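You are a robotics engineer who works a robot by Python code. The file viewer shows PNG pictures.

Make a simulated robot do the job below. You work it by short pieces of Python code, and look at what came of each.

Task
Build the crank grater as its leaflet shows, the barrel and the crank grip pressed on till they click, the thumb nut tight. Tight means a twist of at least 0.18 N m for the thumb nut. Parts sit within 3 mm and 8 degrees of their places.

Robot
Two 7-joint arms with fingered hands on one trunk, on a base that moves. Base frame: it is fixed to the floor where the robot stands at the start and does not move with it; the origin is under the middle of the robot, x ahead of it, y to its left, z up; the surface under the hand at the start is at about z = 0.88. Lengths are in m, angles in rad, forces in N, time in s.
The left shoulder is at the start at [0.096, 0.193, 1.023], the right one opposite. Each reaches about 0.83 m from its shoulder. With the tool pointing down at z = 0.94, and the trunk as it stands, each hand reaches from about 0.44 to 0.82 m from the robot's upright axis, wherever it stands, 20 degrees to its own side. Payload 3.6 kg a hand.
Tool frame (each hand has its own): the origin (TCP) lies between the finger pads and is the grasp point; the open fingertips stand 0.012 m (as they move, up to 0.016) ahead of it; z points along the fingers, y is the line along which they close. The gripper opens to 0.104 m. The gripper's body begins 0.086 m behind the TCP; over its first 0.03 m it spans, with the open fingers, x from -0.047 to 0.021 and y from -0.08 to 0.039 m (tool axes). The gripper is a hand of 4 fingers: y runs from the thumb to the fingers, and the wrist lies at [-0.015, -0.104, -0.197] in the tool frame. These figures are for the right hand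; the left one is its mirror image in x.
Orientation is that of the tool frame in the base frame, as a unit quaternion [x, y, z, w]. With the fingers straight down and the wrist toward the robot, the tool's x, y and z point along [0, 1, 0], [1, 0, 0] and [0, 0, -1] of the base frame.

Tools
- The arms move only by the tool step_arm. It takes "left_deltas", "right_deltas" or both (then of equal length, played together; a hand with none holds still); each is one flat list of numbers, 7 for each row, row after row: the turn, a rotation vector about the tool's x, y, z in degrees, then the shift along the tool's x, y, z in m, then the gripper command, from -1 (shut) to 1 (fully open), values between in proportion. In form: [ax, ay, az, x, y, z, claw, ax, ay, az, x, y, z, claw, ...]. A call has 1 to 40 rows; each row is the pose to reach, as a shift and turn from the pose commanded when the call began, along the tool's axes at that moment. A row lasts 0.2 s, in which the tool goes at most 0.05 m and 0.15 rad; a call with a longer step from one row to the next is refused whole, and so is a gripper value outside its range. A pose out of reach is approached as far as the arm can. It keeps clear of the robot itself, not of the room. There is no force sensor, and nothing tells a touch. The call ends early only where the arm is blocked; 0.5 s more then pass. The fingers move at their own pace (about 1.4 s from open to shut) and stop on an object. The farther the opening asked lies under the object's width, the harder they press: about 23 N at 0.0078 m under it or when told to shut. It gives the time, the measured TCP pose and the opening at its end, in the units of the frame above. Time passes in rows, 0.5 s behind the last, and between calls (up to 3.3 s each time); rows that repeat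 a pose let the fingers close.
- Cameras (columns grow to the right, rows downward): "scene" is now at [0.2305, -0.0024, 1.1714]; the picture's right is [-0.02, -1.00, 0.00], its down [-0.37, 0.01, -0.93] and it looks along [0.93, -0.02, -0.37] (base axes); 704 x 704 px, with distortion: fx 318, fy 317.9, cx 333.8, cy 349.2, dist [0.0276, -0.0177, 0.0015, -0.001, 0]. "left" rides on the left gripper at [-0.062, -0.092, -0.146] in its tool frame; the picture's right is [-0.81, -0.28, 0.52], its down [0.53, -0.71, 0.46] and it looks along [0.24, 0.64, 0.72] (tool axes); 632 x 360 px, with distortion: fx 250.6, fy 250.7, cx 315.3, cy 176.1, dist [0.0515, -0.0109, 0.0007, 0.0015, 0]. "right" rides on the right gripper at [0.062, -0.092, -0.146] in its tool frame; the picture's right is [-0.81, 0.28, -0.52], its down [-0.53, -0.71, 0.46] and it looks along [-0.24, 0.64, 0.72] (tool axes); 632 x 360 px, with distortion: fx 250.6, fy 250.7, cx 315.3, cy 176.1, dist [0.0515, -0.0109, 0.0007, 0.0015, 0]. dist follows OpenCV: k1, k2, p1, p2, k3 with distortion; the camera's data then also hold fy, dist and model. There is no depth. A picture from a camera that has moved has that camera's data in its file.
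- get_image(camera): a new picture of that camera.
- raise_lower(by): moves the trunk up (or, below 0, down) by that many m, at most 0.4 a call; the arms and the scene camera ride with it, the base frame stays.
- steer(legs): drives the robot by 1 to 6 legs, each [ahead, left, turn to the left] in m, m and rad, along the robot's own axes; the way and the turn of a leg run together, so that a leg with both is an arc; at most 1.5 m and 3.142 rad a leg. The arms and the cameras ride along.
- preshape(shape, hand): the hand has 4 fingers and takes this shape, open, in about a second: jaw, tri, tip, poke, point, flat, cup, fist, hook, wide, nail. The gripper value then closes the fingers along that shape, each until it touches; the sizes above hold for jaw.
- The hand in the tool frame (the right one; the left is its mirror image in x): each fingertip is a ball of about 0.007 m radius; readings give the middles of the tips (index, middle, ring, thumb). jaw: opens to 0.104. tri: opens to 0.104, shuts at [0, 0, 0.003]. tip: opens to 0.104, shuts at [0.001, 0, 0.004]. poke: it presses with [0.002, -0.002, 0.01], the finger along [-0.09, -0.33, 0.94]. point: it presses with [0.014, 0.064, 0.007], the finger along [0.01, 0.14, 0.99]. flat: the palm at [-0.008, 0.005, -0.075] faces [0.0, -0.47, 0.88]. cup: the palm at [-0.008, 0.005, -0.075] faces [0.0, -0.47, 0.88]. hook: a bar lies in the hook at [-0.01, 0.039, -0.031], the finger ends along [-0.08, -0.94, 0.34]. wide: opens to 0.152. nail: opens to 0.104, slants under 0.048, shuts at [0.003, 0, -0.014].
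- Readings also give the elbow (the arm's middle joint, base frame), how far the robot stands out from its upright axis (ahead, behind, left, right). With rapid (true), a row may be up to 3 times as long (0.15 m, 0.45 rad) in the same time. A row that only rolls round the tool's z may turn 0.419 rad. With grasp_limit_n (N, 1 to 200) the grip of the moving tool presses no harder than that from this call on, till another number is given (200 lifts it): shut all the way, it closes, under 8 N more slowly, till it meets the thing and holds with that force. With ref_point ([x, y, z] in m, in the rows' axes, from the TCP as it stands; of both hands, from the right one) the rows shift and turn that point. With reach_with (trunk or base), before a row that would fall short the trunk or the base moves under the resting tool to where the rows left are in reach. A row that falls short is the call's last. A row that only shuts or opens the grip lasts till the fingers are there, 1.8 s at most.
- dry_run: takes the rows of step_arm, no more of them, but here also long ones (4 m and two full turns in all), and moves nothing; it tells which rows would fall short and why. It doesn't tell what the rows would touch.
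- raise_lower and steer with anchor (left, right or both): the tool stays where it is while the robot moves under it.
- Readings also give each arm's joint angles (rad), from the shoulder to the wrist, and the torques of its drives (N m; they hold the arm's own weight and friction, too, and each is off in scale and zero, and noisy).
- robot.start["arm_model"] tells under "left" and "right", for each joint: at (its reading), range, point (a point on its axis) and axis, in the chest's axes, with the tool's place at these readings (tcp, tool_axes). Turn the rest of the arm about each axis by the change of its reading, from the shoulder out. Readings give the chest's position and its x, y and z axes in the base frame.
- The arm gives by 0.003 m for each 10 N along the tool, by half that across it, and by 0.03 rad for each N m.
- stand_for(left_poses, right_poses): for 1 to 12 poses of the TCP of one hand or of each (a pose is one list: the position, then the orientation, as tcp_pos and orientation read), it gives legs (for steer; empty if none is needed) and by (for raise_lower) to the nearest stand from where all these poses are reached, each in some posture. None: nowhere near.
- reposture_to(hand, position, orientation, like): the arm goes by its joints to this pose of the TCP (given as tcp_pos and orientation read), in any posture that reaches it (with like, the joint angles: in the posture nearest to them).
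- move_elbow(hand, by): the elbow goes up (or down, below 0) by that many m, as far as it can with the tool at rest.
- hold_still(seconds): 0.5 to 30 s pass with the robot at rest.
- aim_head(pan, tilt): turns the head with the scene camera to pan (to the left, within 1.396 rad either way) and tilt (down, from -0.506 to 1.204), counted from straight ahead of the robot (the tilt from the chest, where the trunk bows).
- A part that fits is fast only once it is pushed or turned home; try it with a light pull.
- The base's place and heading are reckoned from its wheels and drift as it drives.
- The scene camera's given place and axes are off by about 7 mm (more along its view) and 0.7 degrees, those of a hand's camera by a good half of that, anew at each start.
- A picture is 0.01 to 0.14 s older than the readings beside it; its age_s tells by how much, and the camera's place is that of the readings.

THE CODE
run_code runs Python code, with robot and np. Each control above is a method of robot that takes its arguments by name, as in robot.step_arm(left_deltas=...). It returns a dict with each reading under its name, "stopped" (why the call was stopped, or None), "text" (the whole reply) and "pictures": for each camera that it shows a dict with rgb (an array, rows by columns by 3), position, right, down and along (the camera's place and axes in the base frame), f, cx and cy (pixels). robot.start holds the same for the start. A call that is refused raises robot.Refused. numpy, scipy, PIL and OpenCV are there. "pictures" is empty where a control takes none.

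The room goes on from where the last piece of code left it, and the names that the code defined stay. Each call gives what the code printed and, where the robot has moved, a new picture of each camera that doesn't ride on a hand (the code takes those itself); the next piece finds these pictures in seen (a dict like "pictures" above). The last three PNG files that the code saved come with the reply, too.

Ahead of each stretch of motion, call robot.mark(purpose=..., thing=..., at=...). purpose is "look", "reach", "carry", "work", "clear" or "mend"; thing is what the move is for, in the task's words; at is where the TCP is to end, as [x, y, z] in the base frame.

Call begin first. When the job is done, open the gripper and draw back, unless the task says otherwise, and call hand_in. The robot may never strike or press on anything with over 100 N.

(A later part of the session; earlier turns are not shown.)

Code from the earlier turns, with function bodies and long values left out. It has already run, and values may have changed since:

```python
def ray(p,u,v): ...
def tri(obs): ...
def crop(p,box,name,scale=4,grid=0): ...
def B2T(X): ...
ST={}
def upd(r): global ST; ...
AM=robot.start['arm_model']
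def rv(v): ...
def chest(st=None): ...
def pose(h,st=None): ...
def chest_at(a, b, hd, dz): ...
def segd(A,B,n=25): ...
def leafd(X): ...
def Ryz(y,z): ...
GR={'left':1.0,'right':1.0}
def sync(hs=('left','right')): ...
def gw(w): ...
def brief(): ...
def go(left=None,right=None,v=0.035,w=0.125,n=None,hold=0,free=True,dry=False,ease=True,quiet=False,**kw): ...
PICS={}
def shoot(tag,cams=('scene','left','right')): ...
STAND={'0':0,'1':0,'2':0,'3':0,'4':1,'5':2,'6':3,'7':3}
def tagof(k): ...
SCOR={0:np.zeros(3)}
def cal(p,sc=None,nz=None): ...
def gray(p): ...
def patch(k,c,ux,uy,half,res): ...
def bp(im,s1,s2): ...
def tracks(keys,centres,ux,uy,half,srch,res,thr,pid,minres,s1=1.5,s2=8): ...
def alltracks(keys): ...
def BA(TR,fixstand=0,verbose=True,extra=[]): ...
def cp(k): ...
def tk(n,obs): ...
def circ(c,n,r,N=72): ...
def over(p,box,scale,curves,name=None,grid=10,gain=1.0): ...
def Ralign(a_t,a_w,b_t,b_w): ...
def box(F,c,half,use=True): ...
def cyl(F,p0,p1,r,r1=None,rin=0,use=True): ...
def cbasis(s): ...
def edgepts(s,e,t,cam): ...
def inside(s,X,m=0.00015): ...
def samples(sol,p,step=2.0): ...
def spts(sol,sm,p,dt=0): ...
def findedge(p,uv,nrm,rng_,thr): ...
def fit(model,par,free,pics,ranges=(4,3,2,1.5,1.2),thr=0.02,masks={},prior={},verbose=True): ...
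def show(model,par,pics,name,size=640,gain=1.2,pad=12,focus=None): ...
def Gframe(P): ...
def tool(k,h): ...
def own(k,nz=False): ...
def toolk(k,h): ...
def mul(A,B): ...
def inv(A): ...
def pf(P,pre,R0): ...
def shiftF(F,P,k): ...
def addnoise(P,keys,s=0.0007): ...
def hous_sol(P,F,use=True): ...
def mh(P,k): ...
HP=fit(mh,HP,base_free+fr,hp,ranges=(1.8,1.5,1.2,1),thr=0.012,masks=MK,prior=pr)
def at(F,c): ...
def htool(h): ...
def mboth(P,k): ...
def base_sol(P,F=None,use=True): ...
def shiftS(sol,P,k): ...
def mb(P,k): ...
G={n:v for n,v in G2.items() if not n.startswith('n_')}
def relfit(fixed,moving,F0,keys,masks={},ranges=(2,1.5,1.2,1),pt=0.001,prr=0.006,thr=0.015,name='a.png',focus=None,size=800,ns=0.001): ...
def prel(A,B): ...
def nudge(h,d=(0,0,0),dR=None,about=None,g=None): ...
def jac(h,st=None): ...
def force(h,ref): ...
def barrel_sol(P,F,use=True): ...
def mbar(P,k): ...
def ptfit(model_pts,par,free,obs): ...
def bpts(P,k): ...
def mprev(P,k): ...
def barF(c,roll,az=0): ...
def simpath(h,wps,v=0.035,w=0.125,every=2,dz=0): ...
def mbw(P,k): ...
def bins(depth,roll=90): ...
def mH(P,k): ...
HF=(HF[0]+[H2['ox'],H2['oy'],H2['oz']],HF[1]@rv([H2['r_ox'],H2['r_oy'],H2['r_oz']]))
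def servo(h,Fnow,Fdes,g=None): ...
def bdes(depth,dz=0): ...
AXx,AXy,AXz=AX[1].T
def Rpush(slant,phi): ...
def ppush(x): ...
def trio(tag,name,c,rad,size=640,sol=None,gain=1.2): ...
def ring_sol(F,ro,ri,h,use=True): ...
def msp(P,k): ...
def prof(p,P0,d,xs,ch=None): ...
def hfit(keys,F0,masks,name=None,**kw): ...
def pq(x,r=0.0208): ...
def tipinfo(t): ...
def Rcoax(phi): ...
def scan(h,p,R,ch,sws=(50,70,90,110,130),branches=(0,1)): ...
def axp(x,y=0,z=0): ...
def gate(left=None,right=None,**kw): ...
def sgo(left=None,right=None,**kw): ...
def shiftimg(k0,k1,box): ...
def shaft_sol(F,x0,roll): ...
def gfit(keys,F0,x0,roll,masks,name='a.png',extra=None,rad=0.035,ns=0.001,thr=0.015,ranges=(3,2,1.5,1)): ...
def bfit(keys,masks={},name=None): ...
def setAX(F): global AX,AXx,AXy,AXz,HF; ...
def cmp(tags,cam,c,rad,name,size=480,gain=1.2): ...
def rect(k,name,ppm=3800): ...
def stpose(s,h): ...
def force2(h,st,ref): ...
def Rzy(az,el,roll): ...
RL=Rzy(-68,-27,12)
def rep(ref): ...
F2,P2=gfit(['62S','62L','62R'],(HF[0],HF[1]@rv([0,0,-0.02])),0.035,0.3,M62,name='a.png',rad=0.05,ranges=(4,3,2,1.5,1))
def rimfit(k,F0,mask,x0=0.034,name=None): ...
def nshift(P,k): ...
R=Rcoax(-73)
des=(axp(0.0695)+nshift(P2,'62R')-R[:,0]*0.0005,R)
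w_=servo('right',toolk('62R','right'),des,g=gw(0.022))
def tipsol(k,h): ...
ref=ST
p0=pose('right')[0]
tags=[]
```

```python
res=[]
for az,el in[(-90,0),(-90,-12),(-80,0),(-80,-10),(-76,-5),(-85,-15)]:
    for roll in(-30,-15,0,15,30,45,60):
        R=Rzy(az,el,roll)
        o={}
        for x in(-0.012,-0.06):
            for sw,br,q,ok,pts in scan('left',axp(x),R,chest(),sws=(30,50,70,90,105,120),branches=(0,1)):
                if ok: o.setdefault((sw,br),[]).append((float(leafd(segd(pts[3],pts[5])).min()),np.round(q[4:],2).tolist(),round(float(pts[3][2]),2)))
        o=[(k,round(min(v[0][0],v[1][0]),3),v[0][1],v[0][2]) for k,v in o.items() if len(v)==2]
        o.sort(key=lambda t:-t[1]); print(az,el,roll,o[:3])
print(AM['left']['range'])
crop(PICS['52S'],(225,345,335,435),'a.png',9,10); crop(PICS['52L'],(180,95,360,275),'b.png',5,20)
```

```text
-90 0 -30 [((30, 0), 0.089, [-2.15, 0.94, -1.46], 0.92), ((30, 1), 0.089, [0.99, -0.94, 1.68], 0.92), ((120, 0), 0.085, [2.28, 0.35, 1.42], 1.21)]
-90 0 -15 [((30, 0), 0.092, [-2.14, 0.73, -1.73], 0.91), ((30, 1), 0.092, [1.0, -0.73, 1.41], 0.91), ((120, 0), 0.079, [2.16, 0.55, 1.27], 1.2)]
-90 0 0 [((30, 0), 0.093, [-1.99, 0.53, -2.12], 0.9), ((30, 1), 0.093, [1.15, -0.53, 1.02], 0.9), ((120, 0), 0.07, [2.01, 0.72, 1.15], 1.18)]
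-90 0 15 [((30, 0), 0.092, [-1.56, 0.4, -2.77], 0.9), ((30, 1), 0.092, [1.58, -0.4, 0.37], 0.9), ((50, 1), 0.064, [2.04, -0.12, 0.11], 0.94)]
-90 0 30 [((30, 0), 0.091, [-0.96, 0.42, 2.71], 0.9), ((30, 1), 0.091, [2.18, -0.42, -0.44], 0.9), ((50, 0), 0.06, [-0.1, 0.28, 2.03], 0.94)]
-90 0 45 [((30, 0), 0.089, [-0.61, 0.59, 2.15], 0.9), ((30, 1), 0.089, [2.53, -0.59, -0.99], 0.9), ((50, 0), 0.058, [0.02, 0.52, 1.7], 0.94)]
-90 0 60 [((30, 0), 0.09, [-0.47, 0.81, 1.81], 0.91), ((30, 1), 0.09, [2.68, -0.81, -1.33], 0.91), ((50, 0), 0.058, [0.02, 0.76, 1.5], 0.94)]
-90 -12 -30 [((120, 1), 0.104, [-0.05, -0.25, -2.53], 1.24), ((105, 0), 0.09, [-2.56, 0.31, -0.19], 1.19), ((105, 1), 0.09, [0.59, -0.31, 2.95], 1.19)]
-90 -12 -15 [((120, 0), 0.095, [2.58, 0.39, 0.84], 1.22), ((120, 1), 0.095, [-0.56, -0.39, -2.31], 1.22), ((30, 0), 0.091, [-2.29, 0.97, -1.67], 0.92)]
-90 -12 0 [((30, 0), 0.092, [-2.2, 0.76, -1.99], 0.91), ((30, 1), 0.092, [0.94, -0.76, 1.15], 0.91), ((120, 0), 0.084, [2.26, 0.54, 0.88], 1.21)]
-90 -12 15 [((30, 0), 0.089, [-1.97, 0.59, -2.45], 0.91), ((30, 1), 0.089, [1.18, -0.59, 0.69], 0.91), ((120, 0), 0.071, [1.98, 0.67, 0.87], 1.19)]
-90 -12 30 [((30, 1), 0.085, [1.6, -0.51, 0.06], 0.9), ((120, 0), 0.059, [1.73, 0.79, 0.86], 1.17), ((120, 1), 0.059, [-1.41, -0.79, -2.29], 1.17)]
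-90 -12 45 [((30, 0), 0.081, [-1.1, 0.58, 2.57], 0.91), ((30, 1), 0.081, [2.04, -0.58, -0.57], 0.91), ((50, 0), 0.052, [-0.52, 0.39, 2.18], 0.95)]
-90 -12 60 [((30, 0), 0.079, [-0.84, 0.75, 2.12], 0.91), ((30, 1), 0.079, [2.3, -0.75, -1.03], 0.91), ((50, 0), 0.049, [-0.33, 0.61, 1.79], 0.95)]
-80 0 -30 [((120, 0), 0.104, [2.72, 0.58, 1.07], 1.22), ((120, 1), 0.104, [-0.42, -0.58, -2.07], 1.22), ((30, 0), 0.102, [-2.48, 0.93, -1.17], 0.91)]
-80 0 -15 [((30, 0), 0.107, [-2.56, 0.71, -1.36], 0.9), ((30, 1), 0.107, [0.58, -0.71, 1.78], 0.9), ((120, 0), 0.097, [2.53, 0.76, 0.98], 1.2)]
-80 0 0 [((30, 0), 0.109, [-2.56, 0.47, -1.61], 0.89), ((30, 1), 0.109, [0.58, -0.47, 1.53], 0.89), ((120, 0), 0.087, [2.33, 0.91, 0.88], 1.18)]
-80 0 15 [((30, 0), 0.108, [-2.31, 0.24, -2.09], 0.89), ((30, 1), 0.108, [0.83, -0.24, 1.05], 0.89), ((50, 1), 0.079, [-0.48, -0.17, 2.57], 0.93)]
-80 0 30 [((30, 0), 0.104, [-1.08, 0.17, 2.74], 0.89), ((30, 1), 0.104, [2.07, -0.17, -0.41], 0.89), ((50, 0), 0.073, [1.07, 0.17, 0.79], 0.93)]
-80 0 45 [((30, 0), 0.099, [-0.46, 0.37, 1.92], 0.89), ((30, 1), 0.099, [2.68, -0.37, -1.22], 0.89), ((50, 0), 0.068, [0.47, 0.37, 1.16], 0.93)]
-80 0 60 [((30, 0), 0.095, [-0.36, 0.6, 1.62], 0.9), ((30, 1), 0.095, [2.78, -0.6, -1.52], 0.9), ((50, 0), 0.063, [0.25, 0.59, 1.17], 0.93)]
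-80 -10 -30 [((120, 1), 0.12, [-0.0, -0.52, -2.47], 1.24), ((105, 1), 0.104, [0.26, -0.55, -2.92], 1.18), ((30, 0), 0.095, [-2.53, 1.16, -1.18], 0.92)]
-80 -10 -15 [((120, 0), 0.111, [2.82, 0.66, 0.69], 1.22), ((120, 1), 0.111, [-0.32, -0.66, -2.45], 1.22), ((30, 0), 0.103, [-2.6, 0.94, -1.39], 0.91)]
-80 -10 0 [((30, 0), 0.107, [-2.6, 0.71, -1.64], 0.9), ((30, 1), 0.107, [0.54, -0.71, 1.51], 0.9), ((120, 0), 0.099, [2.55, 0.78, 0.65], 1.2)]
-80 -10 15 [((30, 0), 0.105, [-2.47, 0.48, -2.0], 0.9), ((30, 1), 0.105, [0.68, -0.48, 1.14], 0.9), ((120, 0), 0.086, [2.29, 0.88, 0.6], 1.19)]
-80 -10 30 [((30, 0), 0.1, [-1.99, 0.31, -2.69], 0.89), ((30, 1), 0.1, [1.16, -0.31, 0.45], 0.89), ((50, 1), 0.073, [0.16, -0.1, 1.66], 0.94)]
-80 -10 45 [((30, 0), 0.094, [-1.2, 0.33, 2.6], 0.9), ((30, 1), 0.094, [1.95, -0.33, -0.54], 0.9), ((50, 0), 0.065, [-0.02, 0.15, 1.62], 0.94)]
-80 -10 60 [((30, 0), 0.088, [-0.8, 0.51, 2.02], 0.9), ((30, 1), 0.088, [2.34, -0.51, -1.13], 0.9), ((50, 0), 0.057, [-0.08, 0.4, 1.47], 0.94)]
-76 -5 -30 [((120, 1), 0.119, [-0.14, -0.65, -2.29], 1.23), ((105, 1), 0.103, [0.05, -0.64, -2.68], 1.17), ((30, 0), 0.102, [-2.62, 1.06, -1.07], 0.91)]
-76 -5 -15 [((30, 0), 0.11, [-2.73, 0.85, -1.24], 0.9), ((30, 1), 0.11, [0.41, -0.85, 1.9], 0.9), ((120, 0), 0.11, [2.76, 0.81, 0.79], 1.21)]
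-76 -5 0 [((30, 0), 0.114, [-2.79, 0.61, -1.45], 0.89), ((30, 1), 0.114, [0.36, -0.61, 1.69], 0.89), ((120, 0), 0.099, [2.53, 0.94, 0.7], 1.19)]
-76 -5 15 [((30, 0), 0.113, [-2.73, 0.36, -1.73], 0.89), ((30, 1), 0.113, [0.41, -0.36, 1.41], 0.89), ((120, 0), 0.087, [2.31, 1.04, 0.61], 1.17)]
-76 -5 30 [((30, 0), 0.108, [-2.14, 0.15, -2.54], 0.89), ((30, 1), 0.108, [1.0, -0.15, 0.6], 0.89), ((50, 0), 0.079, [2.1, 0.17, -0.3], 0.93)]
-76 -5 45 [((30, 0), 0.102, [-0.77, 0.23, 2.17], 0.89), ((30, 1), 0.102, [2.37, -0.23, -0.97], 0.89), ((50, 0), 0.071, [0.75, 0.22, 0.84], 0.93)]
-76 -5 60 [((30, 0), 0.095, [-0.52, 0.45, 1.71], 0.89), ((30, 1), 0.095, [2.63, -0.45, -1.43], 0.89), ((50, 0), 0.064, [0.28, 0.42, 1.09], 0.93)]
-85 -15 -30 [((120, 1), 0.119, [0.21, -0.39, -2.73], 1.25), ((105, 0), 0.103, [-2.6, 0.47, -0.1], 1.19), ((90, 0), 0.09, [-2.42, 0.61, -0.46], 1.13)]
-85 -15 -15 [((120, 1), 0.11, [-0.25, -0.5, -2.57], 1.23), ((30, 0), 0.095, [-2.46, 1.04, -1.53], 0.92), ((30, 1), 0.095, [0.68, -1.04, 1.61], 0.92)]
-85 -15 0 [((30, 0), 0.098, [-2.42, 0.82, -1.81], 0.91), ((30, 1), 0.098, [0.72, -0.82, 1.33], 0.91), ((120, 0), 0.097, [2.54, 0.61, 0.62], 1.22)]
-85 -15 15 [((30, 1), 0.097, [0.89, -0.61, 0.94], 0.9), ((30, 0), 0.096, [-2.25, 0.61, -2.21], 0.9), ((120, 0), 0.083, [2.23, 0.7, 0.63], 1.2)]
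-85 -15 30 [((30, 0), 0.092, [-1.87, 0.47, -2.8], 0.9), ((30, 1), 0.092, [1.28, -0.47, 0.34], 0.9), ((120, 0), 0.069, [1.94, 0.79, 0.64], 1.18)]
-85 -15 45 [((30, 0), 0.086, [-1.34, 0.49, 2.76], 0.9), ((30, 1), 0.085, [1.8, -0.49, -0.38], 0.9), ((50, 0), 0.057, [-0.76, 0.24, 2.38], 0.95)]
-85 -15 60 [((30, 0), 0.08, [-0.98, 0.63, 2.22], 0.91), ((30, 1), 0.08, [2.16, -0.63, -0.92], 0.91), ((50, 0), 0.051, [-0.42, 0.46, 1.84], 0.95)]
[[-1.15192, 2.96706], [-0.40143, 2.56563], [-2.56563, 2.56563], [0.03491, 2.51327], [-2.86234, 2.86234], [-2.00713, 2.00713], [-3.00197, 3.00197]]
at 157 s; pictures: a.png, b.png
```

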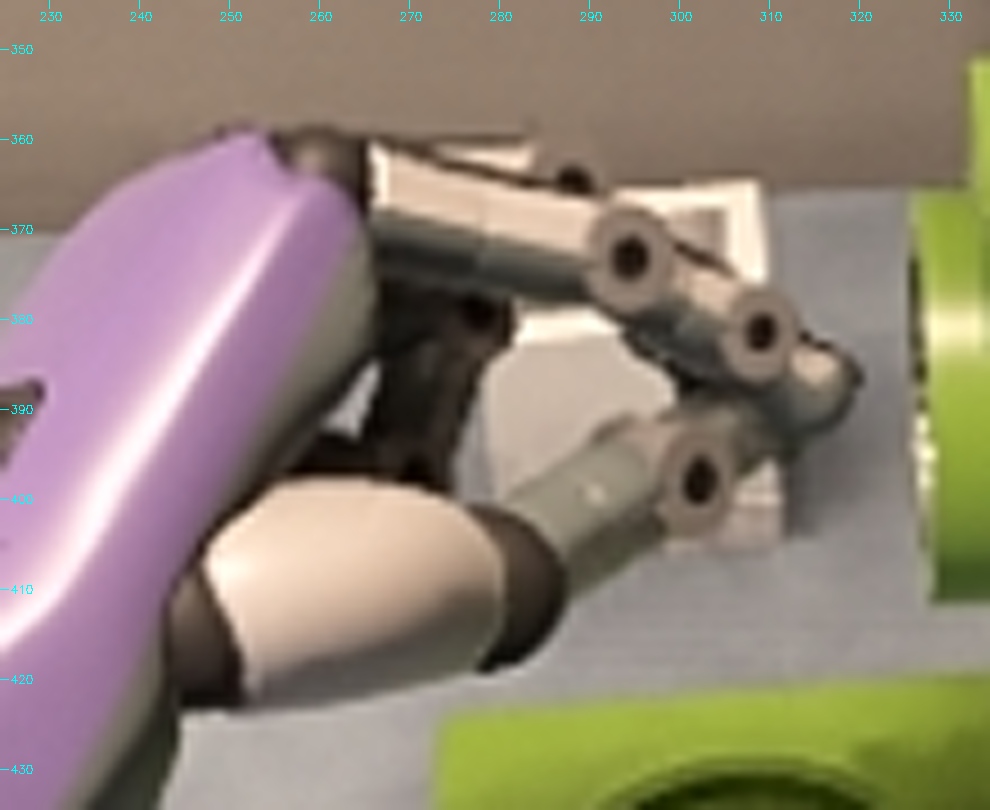

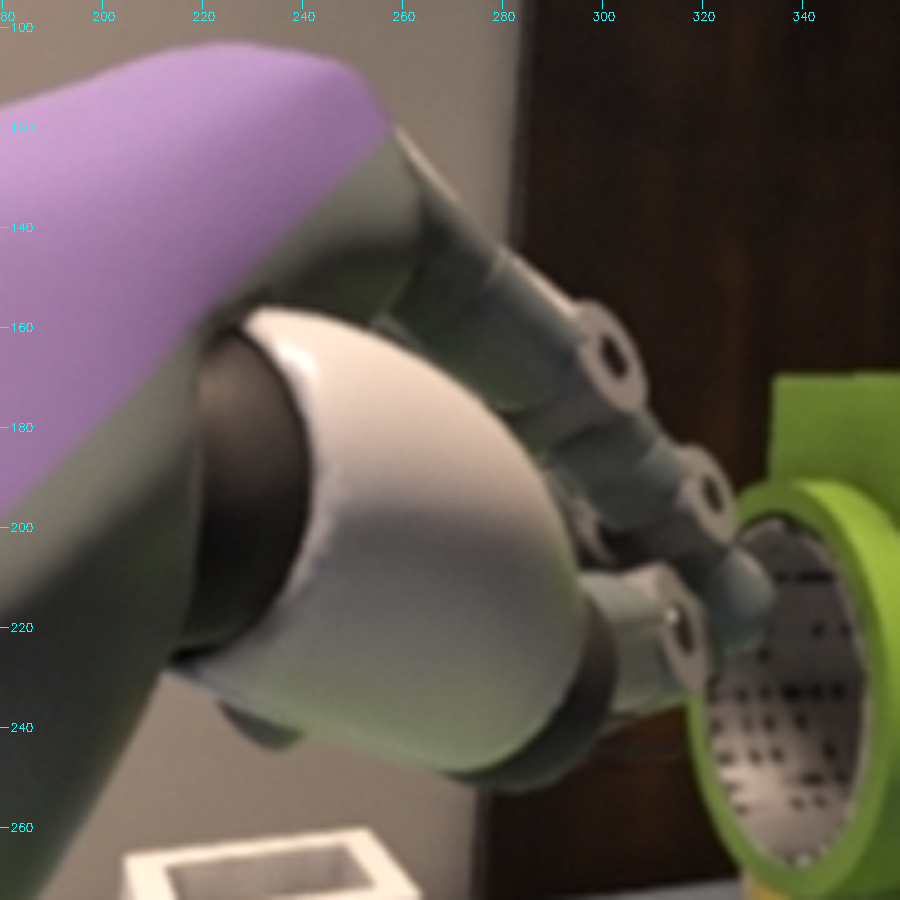

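```python
Ft=toolk('52L','left')
for n,a,b in[('PIP',(294.2,373.2),(302.2,165.6)),('DIP',(309.2,381.3),(322,193.2)),('thIP',(302,398),(316,220.6))]:
    X,e=tri([(own('52S'),*a),(own('52L'),*b)]); print(n,np.round(Ft[1].T@(X-Ft[0])*1000,1),e)
for n,uv in[('thMCP',(280,409.5)),('ixMCP',(260,366))]:
    p=own('52S'); d=Ft[1].T@ray(p,*uv); o=Ft[1].T@(p['position']-Ft[0]); x=0 if n[0]=='t' else -0.008; print(n,np.round((o+d*(x-o[0])/d[0])*1000,1))
c0=chest(); c1=chest_at(-0.1895,0.309,0,-0.135); print(B2T(c0[0]),B2T(c1[0]))
for a,b,hd,dz in[(-0.1895,0.309,0,-0.135),(-0.1895,0.309,0,-0.06),(-0.1895,0.309,0,0),(-0.1895,0.309,0.25,-0.135),(-0.215,0.23,0,-0.135),(-0.215,0.23,0,-0.07),(-0.25,0.309,0,-0.135)]:
    ch=chest_at(a,b,hd,dz); print('stand',a,b,hd,dz)
    for az,el,roll in[(-82,-8,0),(-82,-8,-15),(-82,-8,15)]:
        R=Rzy(az,el,roll)
        o=[(sw,np.round(q[4:],2).tolist(),round(float(leafd(segd(pts[3],pts[5])).min()),3),round(float(pts[3][2]),2)) for sw,br,q,ok,pts in scan('left',axp(-0.03),R,ch,sws=(40,60,80),branches=(1,)) if ok]
        print('   L',az,el,roll,o)
    print('   R',[(sw,np.round(q[4:],2).tolist(),round(float(pts[3][2]),2)) for sw,br,q,ok,pts in scan('right',axp(0.05),Rcoax(-60),ch,sws=(40,60,80),branches=(0,)) if ok])
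```

```text
PIP [-19.1  19.9 -35.5] [array([0.2, 0.2]), array([-0.5, -0.3])]
DIP [-16.9  10.8 -11.4] [array([0.1, 0.1]), array([-0.1, -0.1])]
thIP [ -9.2 -10.2 -18.5] [array([0.1, 0.1]), array([-0.2, -0.1])]
thMCP [  0.  -23.4 -46.3]
ixMCP [ -8.   28.6 -77.3]
[-0.1352  0.3045  1.1744] [-0.1495  0.309   1.176 ]
stand -0.1895 0.309 0 -0.135
   L -82 -8 0 [(40, [0.66, -0.55, 1.54], 0.098, 0.93), (60, [0.33, -0.4, 2.12], 0.081, 0.98), (80, [-0.22, -0.38, 2.91], 0.079, 1.05)]
   L -82 -8 -15 [(40, [0.67, -0.78, 1.79], 0.096, 0.94), (60, [0.55, -0.6, 2.18], 0.083, 0.99), (80, [0.26, -0.48, 2.72], 0.085, 1.07)]
   L -82 -8 15 [(40, [0.85, -0.32, 1.12], 0.097, 0.92), (60, [-0.03, -0.19, 2.22], 0.077, 0.98)]
   R [(40, [-1.56, 1.36, -1.43], 0.98), (60, [-1.32, 1.1, -1.47], 1.03), (80, [-1.02, 0.85, -1.59], 1.1)]
stand -0.1895 0.309 0 -0.06
   L -82 -8 0 [(40, [0.89, -0.33, 1.21], 0.136, 0.99), (60, [0.2, -0.18, 2.15], 0.117, 1.04), (80, [-0.79, -0.27, -2.9], 0.109, 1.1)]
   L -82 -8 -15 [(40, [0.76, -0.55, 1.59], 0.139, 1.0), (60, [0.53, -0.38, 2.08], 0.12, 1.05), (80, [-0.02, -0.31, 2.89], 0.114, 1.11)]
   L -82 -8 15 [(40, [1.68, -0.19, 0.19], 0.132, 0.99), (60, [-1.98, -0.09, -2.2], 0.112, 1.03), (80, [-1.53, -0.34, -2.42], 0.103, 1.09)]
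   R [(40, [-1.58, 1.28, -1.66], 1.04), (60, [-1.31, 1.05, -1.69], 1.08), (80, [-0.98, 0.83, -1.81], 1.14)]
stand -0.1895 0.309 0 0
   L -82 -8 0 [(40, [1.59, -0.22, 0.45], 0.16, 1.05), (60, [-2.72, -0.03, -1.27], 0.144, 1.09), (80, [-1.56, -0.25, -2.18], 0.137, 1.14)]
   L -82 -8 -15 [(40, [1.01, -0.39, 1.25], 0.163, 1.06), (60, [0.73, -0.19, 1.81], 0.148, 1.1), (80, [-0.52, -0.16, -2.97], 0.141, 1.15)]
   L -82 -8 15 [(40, [2.55, -0.3, -0.73], 0.155, 1.05), (60, [-2.71, -0.28, -1.5], 0.14, 1.08), (80, [-2.02, -0.43, -1.95], 0.132, 1.13)]
   R [(40, [-1.55, 1.22, -1.89], 1.1), (60, [-1.25, 1.03, -1.92], 1.13), (80, [-0.89, 0.86, -2.04], 1.18)]
stand -0.1895 0.309 0.25 -0.135
   L -82 -8 0 [(40, [0.8, -0.49, 1.41], 0.117, 0.94), (60, [0.51, -0.32, 1.96], 0.101, 0.99), (80, [-0.19, -0.27, 2.91], 0.099, 1.06)]
   L -82 -8 -15 [(40, [0.77, -0.71, 1.69], 0.117, 0.95), (60, [0.69, -0.53, 2.04], 0.104, 1.01), (80, [0.41, -0.38, 2.59], 0.105, 1.07)]
   L -82 -8 15 [(40, [1.11, -0.29, 0.87], 0.114, 0.94), (60, [0.21, -0.1, 2.01], 0.096, 0.99), (80, [-1.07, -0.25, -2.75], 0.092, 1.05)]
   R [(40, [-1.53, 1.4, -1.4], 0.96), (60, [-1.32, 1.12, -1.45], 1.02), (80, [-1.04, 0.86, -1.58], 1.09)]
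stand -0.215 0.23 0 -0.135
   L -82 -8 0 [(40, [1.12, -0.57, 1.12], 0.145, 0.93), (60, [1.03, -0.31, 1.44], 0.127, 0.99), (80, [0.05, -0.13, 2.63], 0.122, 1.06)]
   L -82 -8 -15 [(40, [1.01, -0.77, 1.48], 0.145, 0.94), (60, [0.99, -0.52, 1.74], 0.13, 1.0), (80, [0.74, -0.29, 2.22], 0.128, 1.07)]
   L -82 -8 15 [(40, [1.48, -0.41, 0.53], 0.143, 0.93), (60, [1.73, -0.13, 0.5], 0.122, 0.98), (80, [-1.69, -0.15, -2.16], 0.115, 1.04)]
   R [(40, [-1.67, 1.25, -1.33], 0.98), (60, [-1.44, 0.99, -1.33], 1.03), (80, [-1.14, 0.74, -1.43], 1.1)]
stand -0.215 0.23 0 -0.07
   L -82 -8 0 [(40, [1.39, -0.45, 0.74], 0.168, 0.99), (60, [1.54, -0.19, 0.83], 0.15, 1.04), (80, [-1.66, -0.08, -2.03], 0.142, 1.09)]
   L -82 -8 -15 [(40, [1.13, -0.62, 1.23], 0.171, 1.0), (60, [1.14, -0.38, 1.47], 0.154, 1.05), (80, [0.76, -0.15, 2.09], 0.147, 1.11)]
   L -82 -8 15 [(40, [1.94, -0.39, -0.03], 0.163, 0.99), (60, [2.77, -0.21, -0.64], 0.145, 1.03), (80, [-2.25, -0.28, -1.68], 0.136, 1.08)]
   R [(40, [-1.66, 1.17, -1.53], 1.03), (60, [-1.4, 0.94, -1.54], 1.08), (80, [-1.07, 0.72, -1.64], 1.13)]
stand -0.25 0.309 0 -0.135
   L -82 -8 0 [(40, [0.89, -0.49, 1.33], 0.125, 0.95), (60, [0.63, -0.3, 1.84], 0.109, 1.0), (80, [-0.17, -0.23, 2.89], 0.107, 1.06)]
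   L -82 -8 -15 [(40, [0.83, -0.7, 1.63], 0.126, 0.95), (60, [0.77, -0.51, 1.96], 0.113, 1.01), (80, [0.49, -0.34, 2.51], 0.113, 1.07)]
   L -82 -8 15 [(40, [1.25, -0.3, 0.74], 0.122, 0.94), (60, [0.61, -0.07, 1.61], 0.104, 0.99), (80, [-1.22, -0.22, -2.6], 0.1, 1.05)]
   R [(40, [-1.54, 1.35, -1.57], 1.01), (60, [-1.26, 1.13, -1.61], 1.05), (80, [-0.92, 0.93, -1.73], 1.1)]
at 157 s; pictures: none, as the robot has not moved
```

```python
robot.mark(purpose='mend',thing='barrel (press it from the mouth)',at=[float(x) for x in axp(-0.064)])
pL,RLn=pose('left')
go(left=[(pL,RLn,gw(0.098))],right=[(axp(0.098),Rcoax(-65),gw(0.05))],n=3,quiet=True,grasp_limit_n=200)
sgo(left=[(axp(-0.064),RL,gw(0.092),0.018)],quiet=True)
upd(robot.preshape(shape='tri',hand='right')); GR['right']=1
shoot('68'); STAND['68']=5
r=upd(robot.steer(legs=[[0,0,0.35]],anchor='both')); print(r['text'][-700:]); sync(); brief()
shoot('69'); SCOR[6]=SCOR[5].copy(); STAND['69']=6; CUR=6
show(lambda P,k:hous_sol(HP,HF),{}, {k:own(k) for k in['68S','68L','68R','69S','69L','69R']},'a.png')
```

```text
, 1.0163]
right_orientation: [-0.669, -0.226, -0.084, 0.703]
right_grip_width: 0.1039
right_shape: tri
right_fingertips: [[0.0091, 0.0586, 0.0028], [-0.0101, 0.059, 0.0039], [-0.0253, -0.0072, -0.0552], [0.0003, -0.0601, 0.002]]
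right_joint angles: [0.279, 1.042, 0.527, 1.791, -1.236, 1.314, -1.478]
right_joint torques: [4.11, 13.16, 9.61, 1.95, 0.64, -0.62, -0.02]
right_elbow: [0.6127, -0.5727, 1.0173]
trunk travel left (down, up): [-0.399, 0.137]
robot x, y, heading: [0.3115, -0.2062, 0.549]
stands out: [0.586, 0.26, 0.337, 0.593]
chest position: [0.3595, -0.1739, 1.1747]
chest axes: [[0.7522, 0.4568, -0.475], [-0.519, 0.8548, 0.0001], [0.406, 0.2465, 0.88]]
head pan, tilt: [-0.098, 0.552]
left T [0.3558 0.2922 1.0174] cmd-meas mm [0. 0. 0.] 0.00deg w 0.094 q [1.876, 0.379, -1.655, 1.901, 0.08, -0.677, 2.51] elb [0.062 0.693 1.106] leaf 0.125
right T [0.3589 0.133  1.0163] cmd-meas mm [0. 0. 0.] 0.00deg w 0.1039 q [0.279, 1.042, 0.527, 1.791, -1.236, 1.314, -1.478] elb [ 0.027 -0.115  1.018] leaf 0.709
at 164 s; pictures: scene, a.png
```

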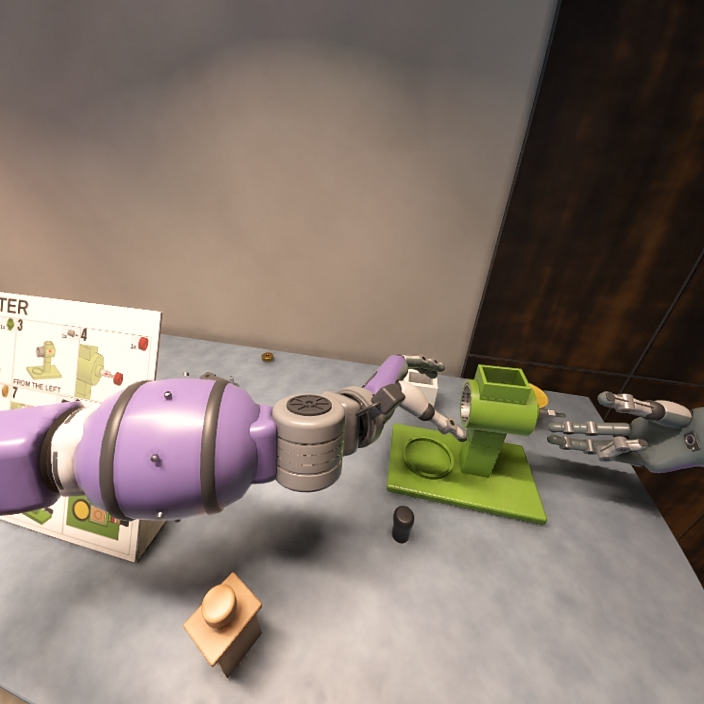

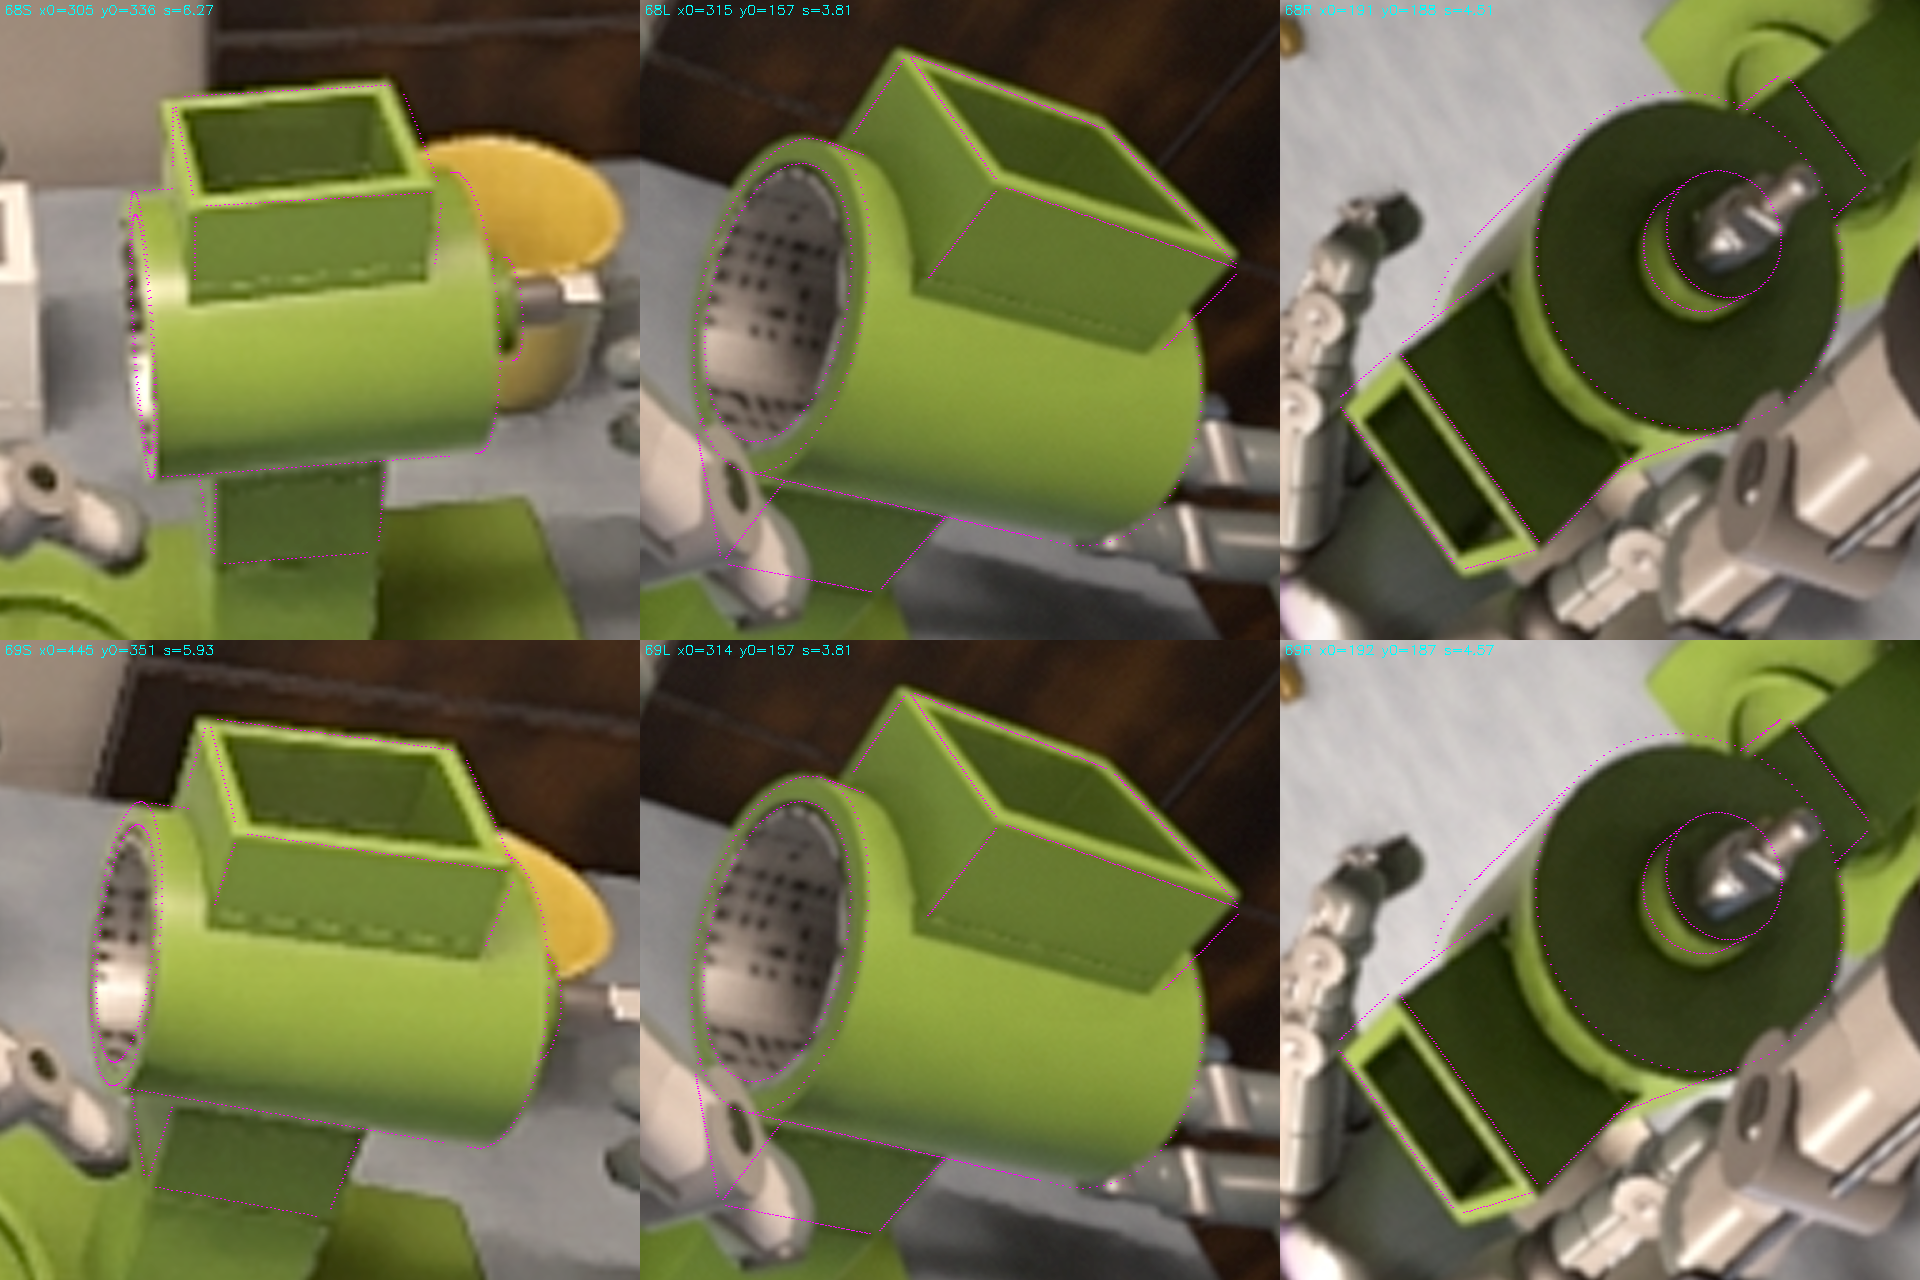

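```python
LO=[[(0,100),(250,100),(280,200),(335,255),(362,310),(355,330),(0,360)]]
RO=[[(632,120),(410,60),(335,100),(345,200),(320,250),(270,280),(265,340),(632,360)]]
M69={'69L':LO,'69R':RO}
F3,P3=gfit(['69S','69L','69R'],HF,0.034,0.3,M69,name='a.png',rad=0.1,ranges=(4,3,2,1.5,1))
setAX(F3)
RW=Rzy(-83,-7,-8)
def wedge(x,R=RW):  # wedge centre (tool [0,0.002,-0.027]) on the axis at x
    return axp(x)-R@np.array([0.0005,0.002,-0.027])
wl=[(axp(-0.062),RW,-1,0.01),(wedge(-0.06),RW,-1,0.01),(wedge(-0.036),RW,-1,0.01)]
simpath('left',wl); print(gate(left=wl))
```

```text
ox=-2.03(0.59)  oy=-0.02(0.57)  oz=0.72(0.51)  r_ox=-0.04(0.09)  r_oy=-1.27(0.07)  r_oz=1.62(0.08)  x0=34.30(0.28)  r_roll=26.09(4.21)  n_69Sx=-0.22(0.68)  n_69Sy=-0.66(0.57)  n_69Sz=1.05(0.59)  n_69Lx=0.42(0.59)  n_69Ly=0.40(0.57)  n_69Lz=1.01(0.52)  n_69Rx=-0.71(0.59)  n_69Ry=0.26(0.61)  n_69Rz=-1.35(0.53)
    69S 287 / 290 med 0.25    69L 386 / 482 med 0.28    69R 318 / 368 med 0.28
AX [0.3558 0.2331 1.017 ] dir [1.88 1.01]
0 [0.356 0.293 1.017] [ 1.86  0.38 -1.64  1.88  0.1  -0.62  2.53] 0.000 0.000 elb [0.061 0.694 1.102] wr [0.197 0.44  1.072] leaf 0.122 0.205
2 [0.355 0.294 1.016] [ 1.79  0.41 -1.59  1.81  0.16 -0.4   2.61] 0.000 0.000 elb [0.05  0.7   1.083] wr [0.213 0.462 1.056] leaf 0.107 0.181
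4 [0.354 0.291 1.016] [ 1.73  0.41 -1.56  1.74  0.21 -0.23  2.67] 0.000 0.000 elb [0.046 0.698 1.068] wr [0.225 0.473 1.039] leaf 0.095 0.170
6 [0.355 0.272 1.014] [ 1.72  0.36 -1.55  1.72  0.2  -0.26  2.67] 0.000 0.000 elb [0.054 0.685 1.062] wr [0.226 0.454 1.038] leaf 0.099 0.190
8 [0.356 0.253 1.014] [ 1.7   0.31 -1.54  1.7   0.18 -0.29  2.67] 0.000 0.000 elb [0.061 0.671 1.057] wr [0.227 0.434 1.037] leaf 0.104 0.209
10 [0.356 0.242 1.014] [ 1.7   0.28 -1.53  1.69  0.18 -0.31  2.67] 0.000 0.000 elb [0.065 0.663 1.055] wr [0.227 0.424 1.038] leaf 0.106 0.220
True
at 164 s; pictures: scene, a.png
```

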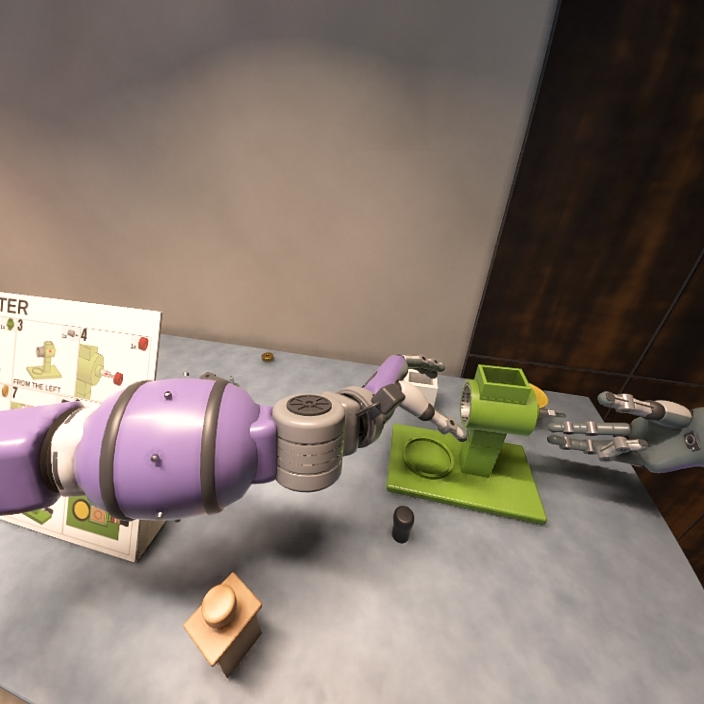

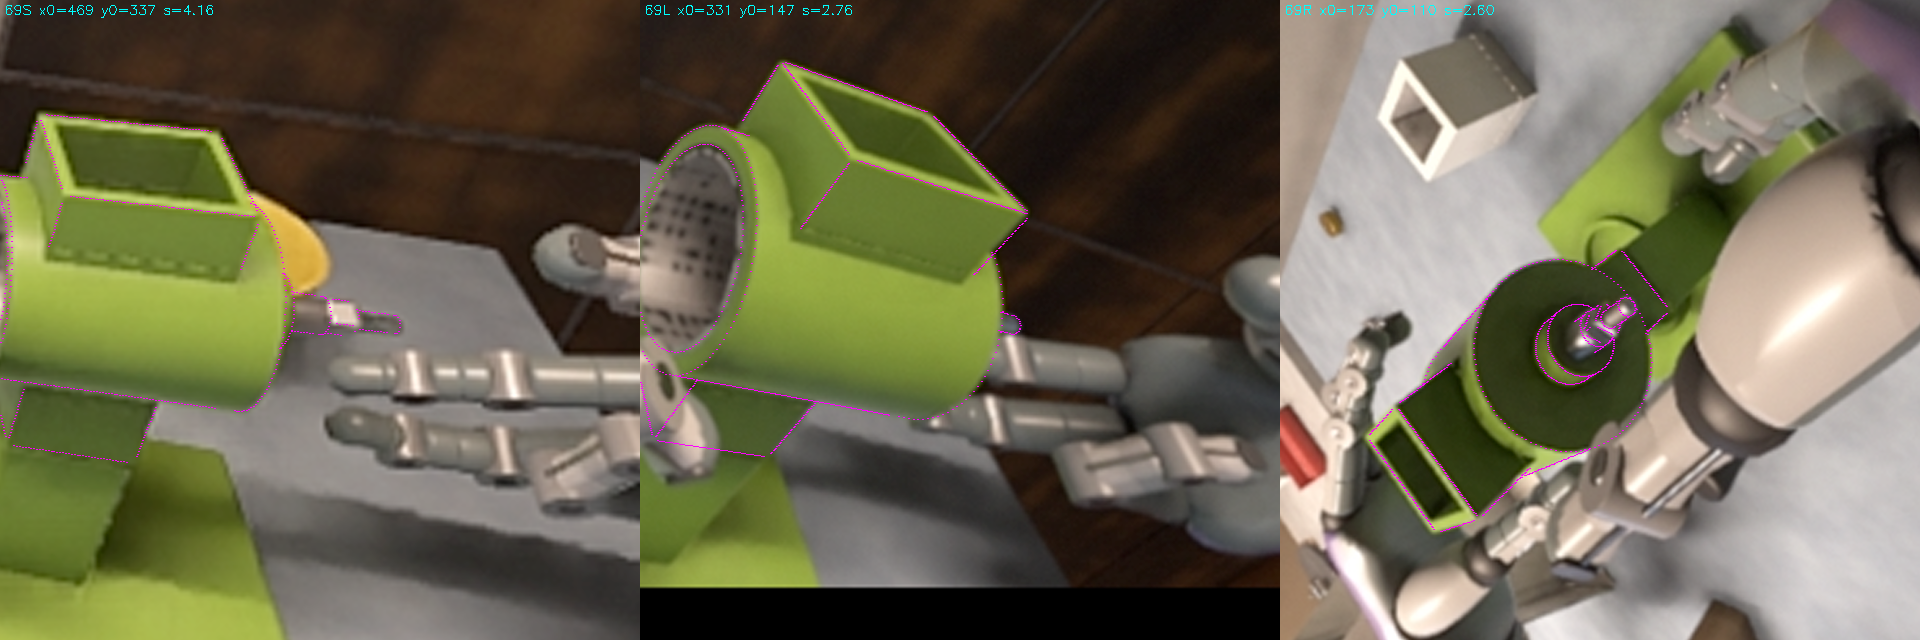

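```python
robot.mark(purpose='reach',thing='barrel',at=[float(x) for x in wedge(-0.042)])
GR['left']=-1
R=Rcoax(-65); offR=R@np.array([0.0005,-0.001,0])+nshift(P3,'69R')*0.6
sgo(left=[(axp(-0.068),RW,-1,0.004),(axp(-0.058),RW,-1,0.01),(wedge(-0.042),RW,-1,0.01)],
    right=[(axp(0.07)+offR,R,gw(0.042),0.008),(axp(0.0515)+offR,R,gw(0.036),0.004)],w=0.075,grasp_limit_n=200)
print(ST['left_fingertips'],ST['right_fingertips'])
shoot('70'); STAND['70']=6
trio('70','a.png',axp(-0.035),0.05); trio('70','b.png',axp(0.05),0.04)
```

```text
left T [0.362  0.2689 1.0157] cmd-meas mm [ -6.2 -20.8  -2. ] 2.30deg w 0.0556 q [1.655, 0.333, -1.471, 1.712, 0.258, -0.325, 2.546] elb [0.053 0.676 1.045] leaf 0.100
right T [0.3562 0.1773 1.0184] cmd-meas mm [ 0.9  4.5 -0.2] 0.63deg w 0.0364 q [0.363, 1.093, 0.374, 1.869, -1.271, 1.227, -1.382] elb [ 0.044 -0.113  1.029] leaf 0.663
[[-0.0091, 0.0204, 0.0014], [0.0089, 0.0042, 0.0038], [0.0248, -0.0074, -0.0553], [-0.0002, -0.0533, 0.0033]] [[0.008, 0.024, 0.0037], [-0.0089, 0.0245, 0.004], [-0.025, -0.0061, -0.0557], [-0.0001, -0.027, 0.0033]]
at 169 s; pictures: scene, a.png, b.png
```

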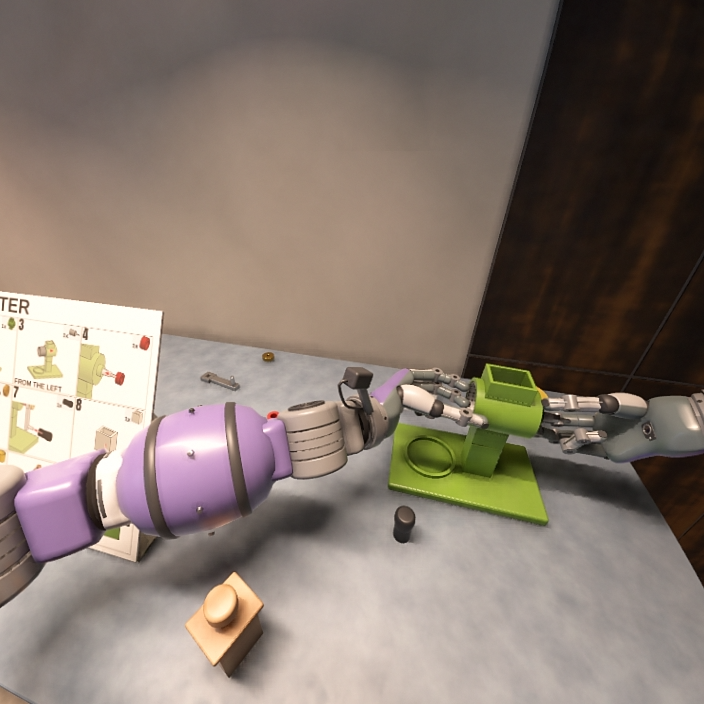

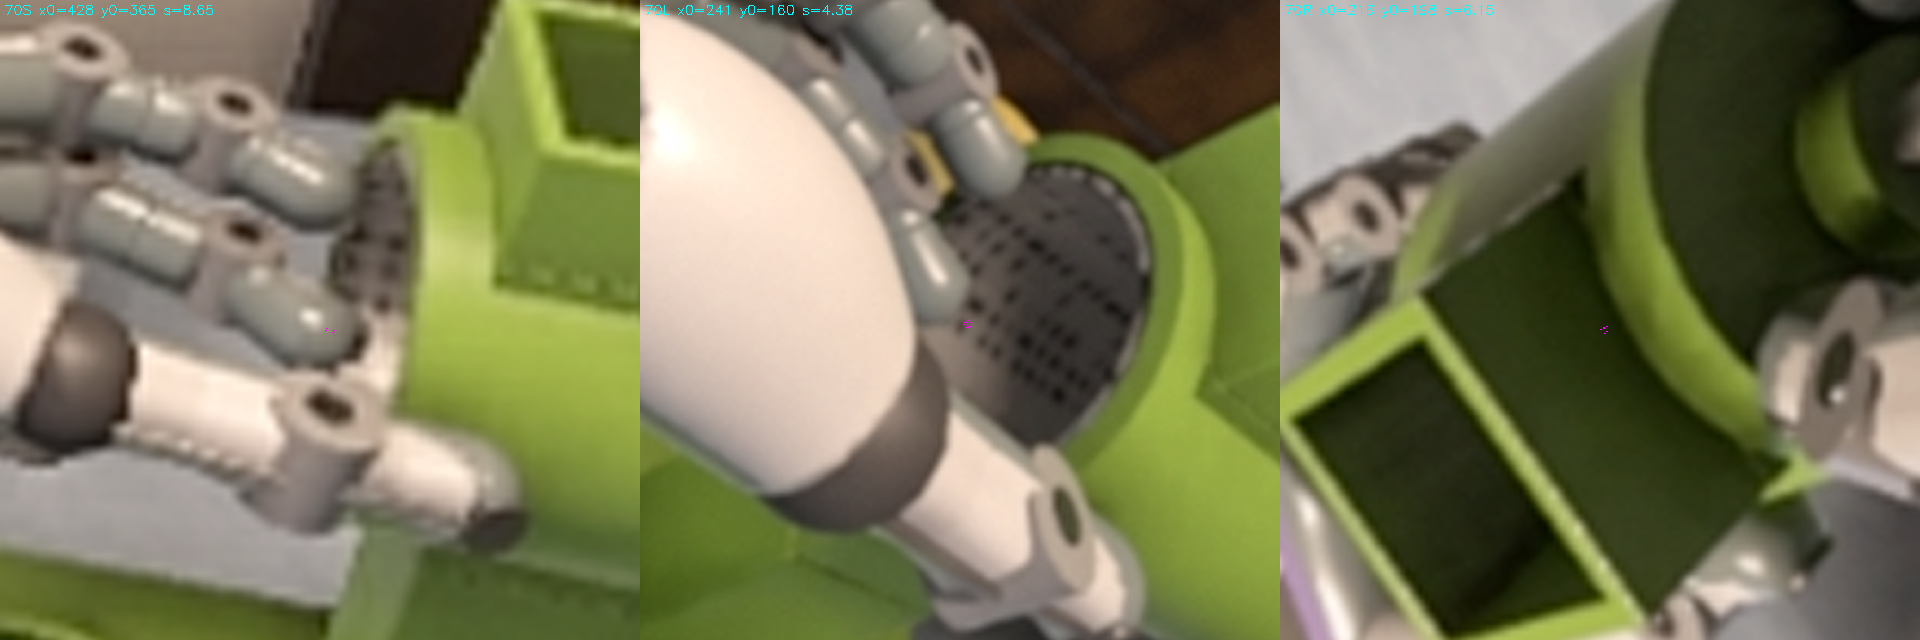

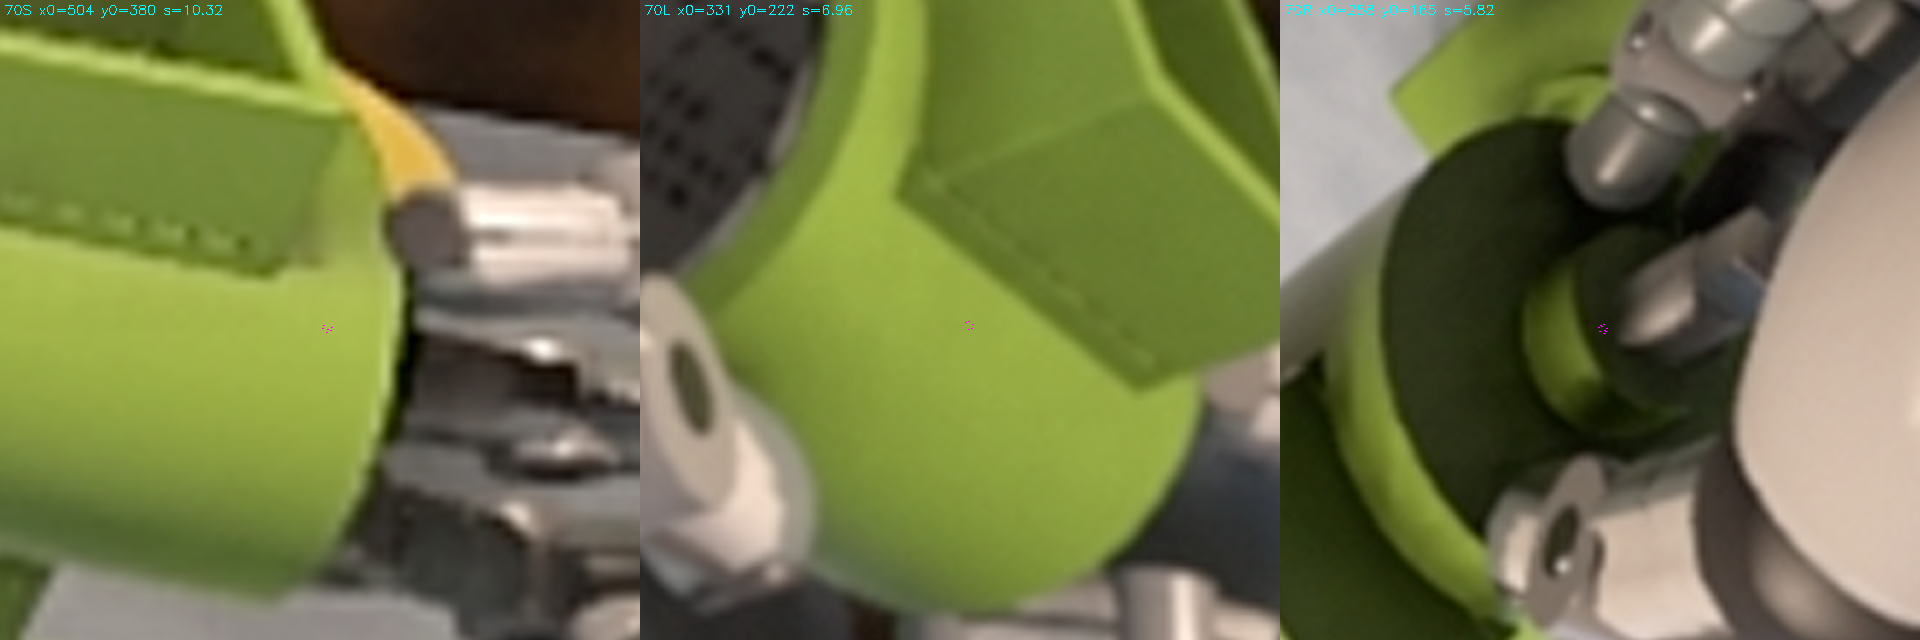

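```python
print(force2('left',ST,PICS['69S']['st']),force2('right',ST,PICS['69S']['st']))
robot.mark(purpose='mend',thing='barrel (thumb caught outside the housing)',at=[float(x) for x in axp(-0.075)])
p,R=pose('left')
sgo(left=[(p-AXx*0.006-AXy*0.004,R,gw(0.06),0.01),(axp(-0.07)-AXy*0.003,RW,gw(0.06),0.02)],quiet=True)
go(left=[nudge('left',g=-1)],free=False); print(ST['left_fingertips'])
shoot('71'); STAND['71']=6
LS=[[(0,140),(180,100),(262,105),(338,205),(335,232),(305,250),(280,260),(0,360)]]
RB=[[(632,120),(410,60),(335,100),(310,175),(325,200),(345,205),(345,235),(290,235),(285,290),(632,360)]]
M71={'71L':LS,'71R':RB,'71S':[[(541,385),(704,385),(704,470),(535,470)]]}
F4,P4=gfit(['71S','71L','71R'],(HF[0],HF[1]@rv([0,0.03,-0.02])),0.034,0.3,M71,name=None,ranges=(5,4,3,2,1.5,1))
show(lambda P,k:shiftS(hous_sol(HP,F4),P4,k),{}, {k:own(k) for k in['71S','71L','71R']},'a.png')
show(lambda P,k:base_sol(G),{}, {k:own(k) for k in['69S','71S']},'b.png')
```

```text
[ -3.3 -32.4  -6.3] [ 3.6 15.   1.8]
left T [0.3466 0.2846 1.0136] cmd-meas mm [ 3.9 18.3  2.2] 2.19deg w 0.0002 q [1.712, 0.412, -1.539, 1.74, 0.342, -0.201, 2.524] elb [0.044 0.696 1.063] leaf 0.096
right T [0.3577 0.1802 1.02  ] cmd-meas mm [-0.5  1.6 -1.8] 0.24deg w 0.0368 q [0.37, 1.089, 0.367, 1.876, -1.271, 1.218, -1.382] elb [ 0.044 -0.115  1.027] leaf 0.663
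[[-0.0074, 0.0016, 0.0037], [0.0098, 0.0029, 0.0041], [0.0241, -0.0071, -0.0559], [-0.0002, -0.0053, 0.0026]]
ox=0.17(0.60)  oy=-0.12(0.59)  oz=0.30(0.51)  r_ox=-0.48(0.10)  r_oy=-1.20(0.09)  r_oz=-0.14(0.08)  x0=36.44(0.28)  r_roll=23.84(3.19)  n_71Sx=-0.20(0.70)  n_71Sy=-1.21(0.58)  n_71Sz=0.80(0.60)  n_71Lx=-0.53(0.60)  n_71Ly=0.93(0.59)  n_71Lz=-0.39(0.52)  n_71Rx=0.77(0.59)  n_71Ry=0.26(0.61)  n_71Rz=-0.11(0.53)
    71S 249 / 291 med 0.29    71L 337 / 433 med 0.36    71R 271 / 418 med 0.21
at 174 s; pictures: scene, a.png, b.png
```

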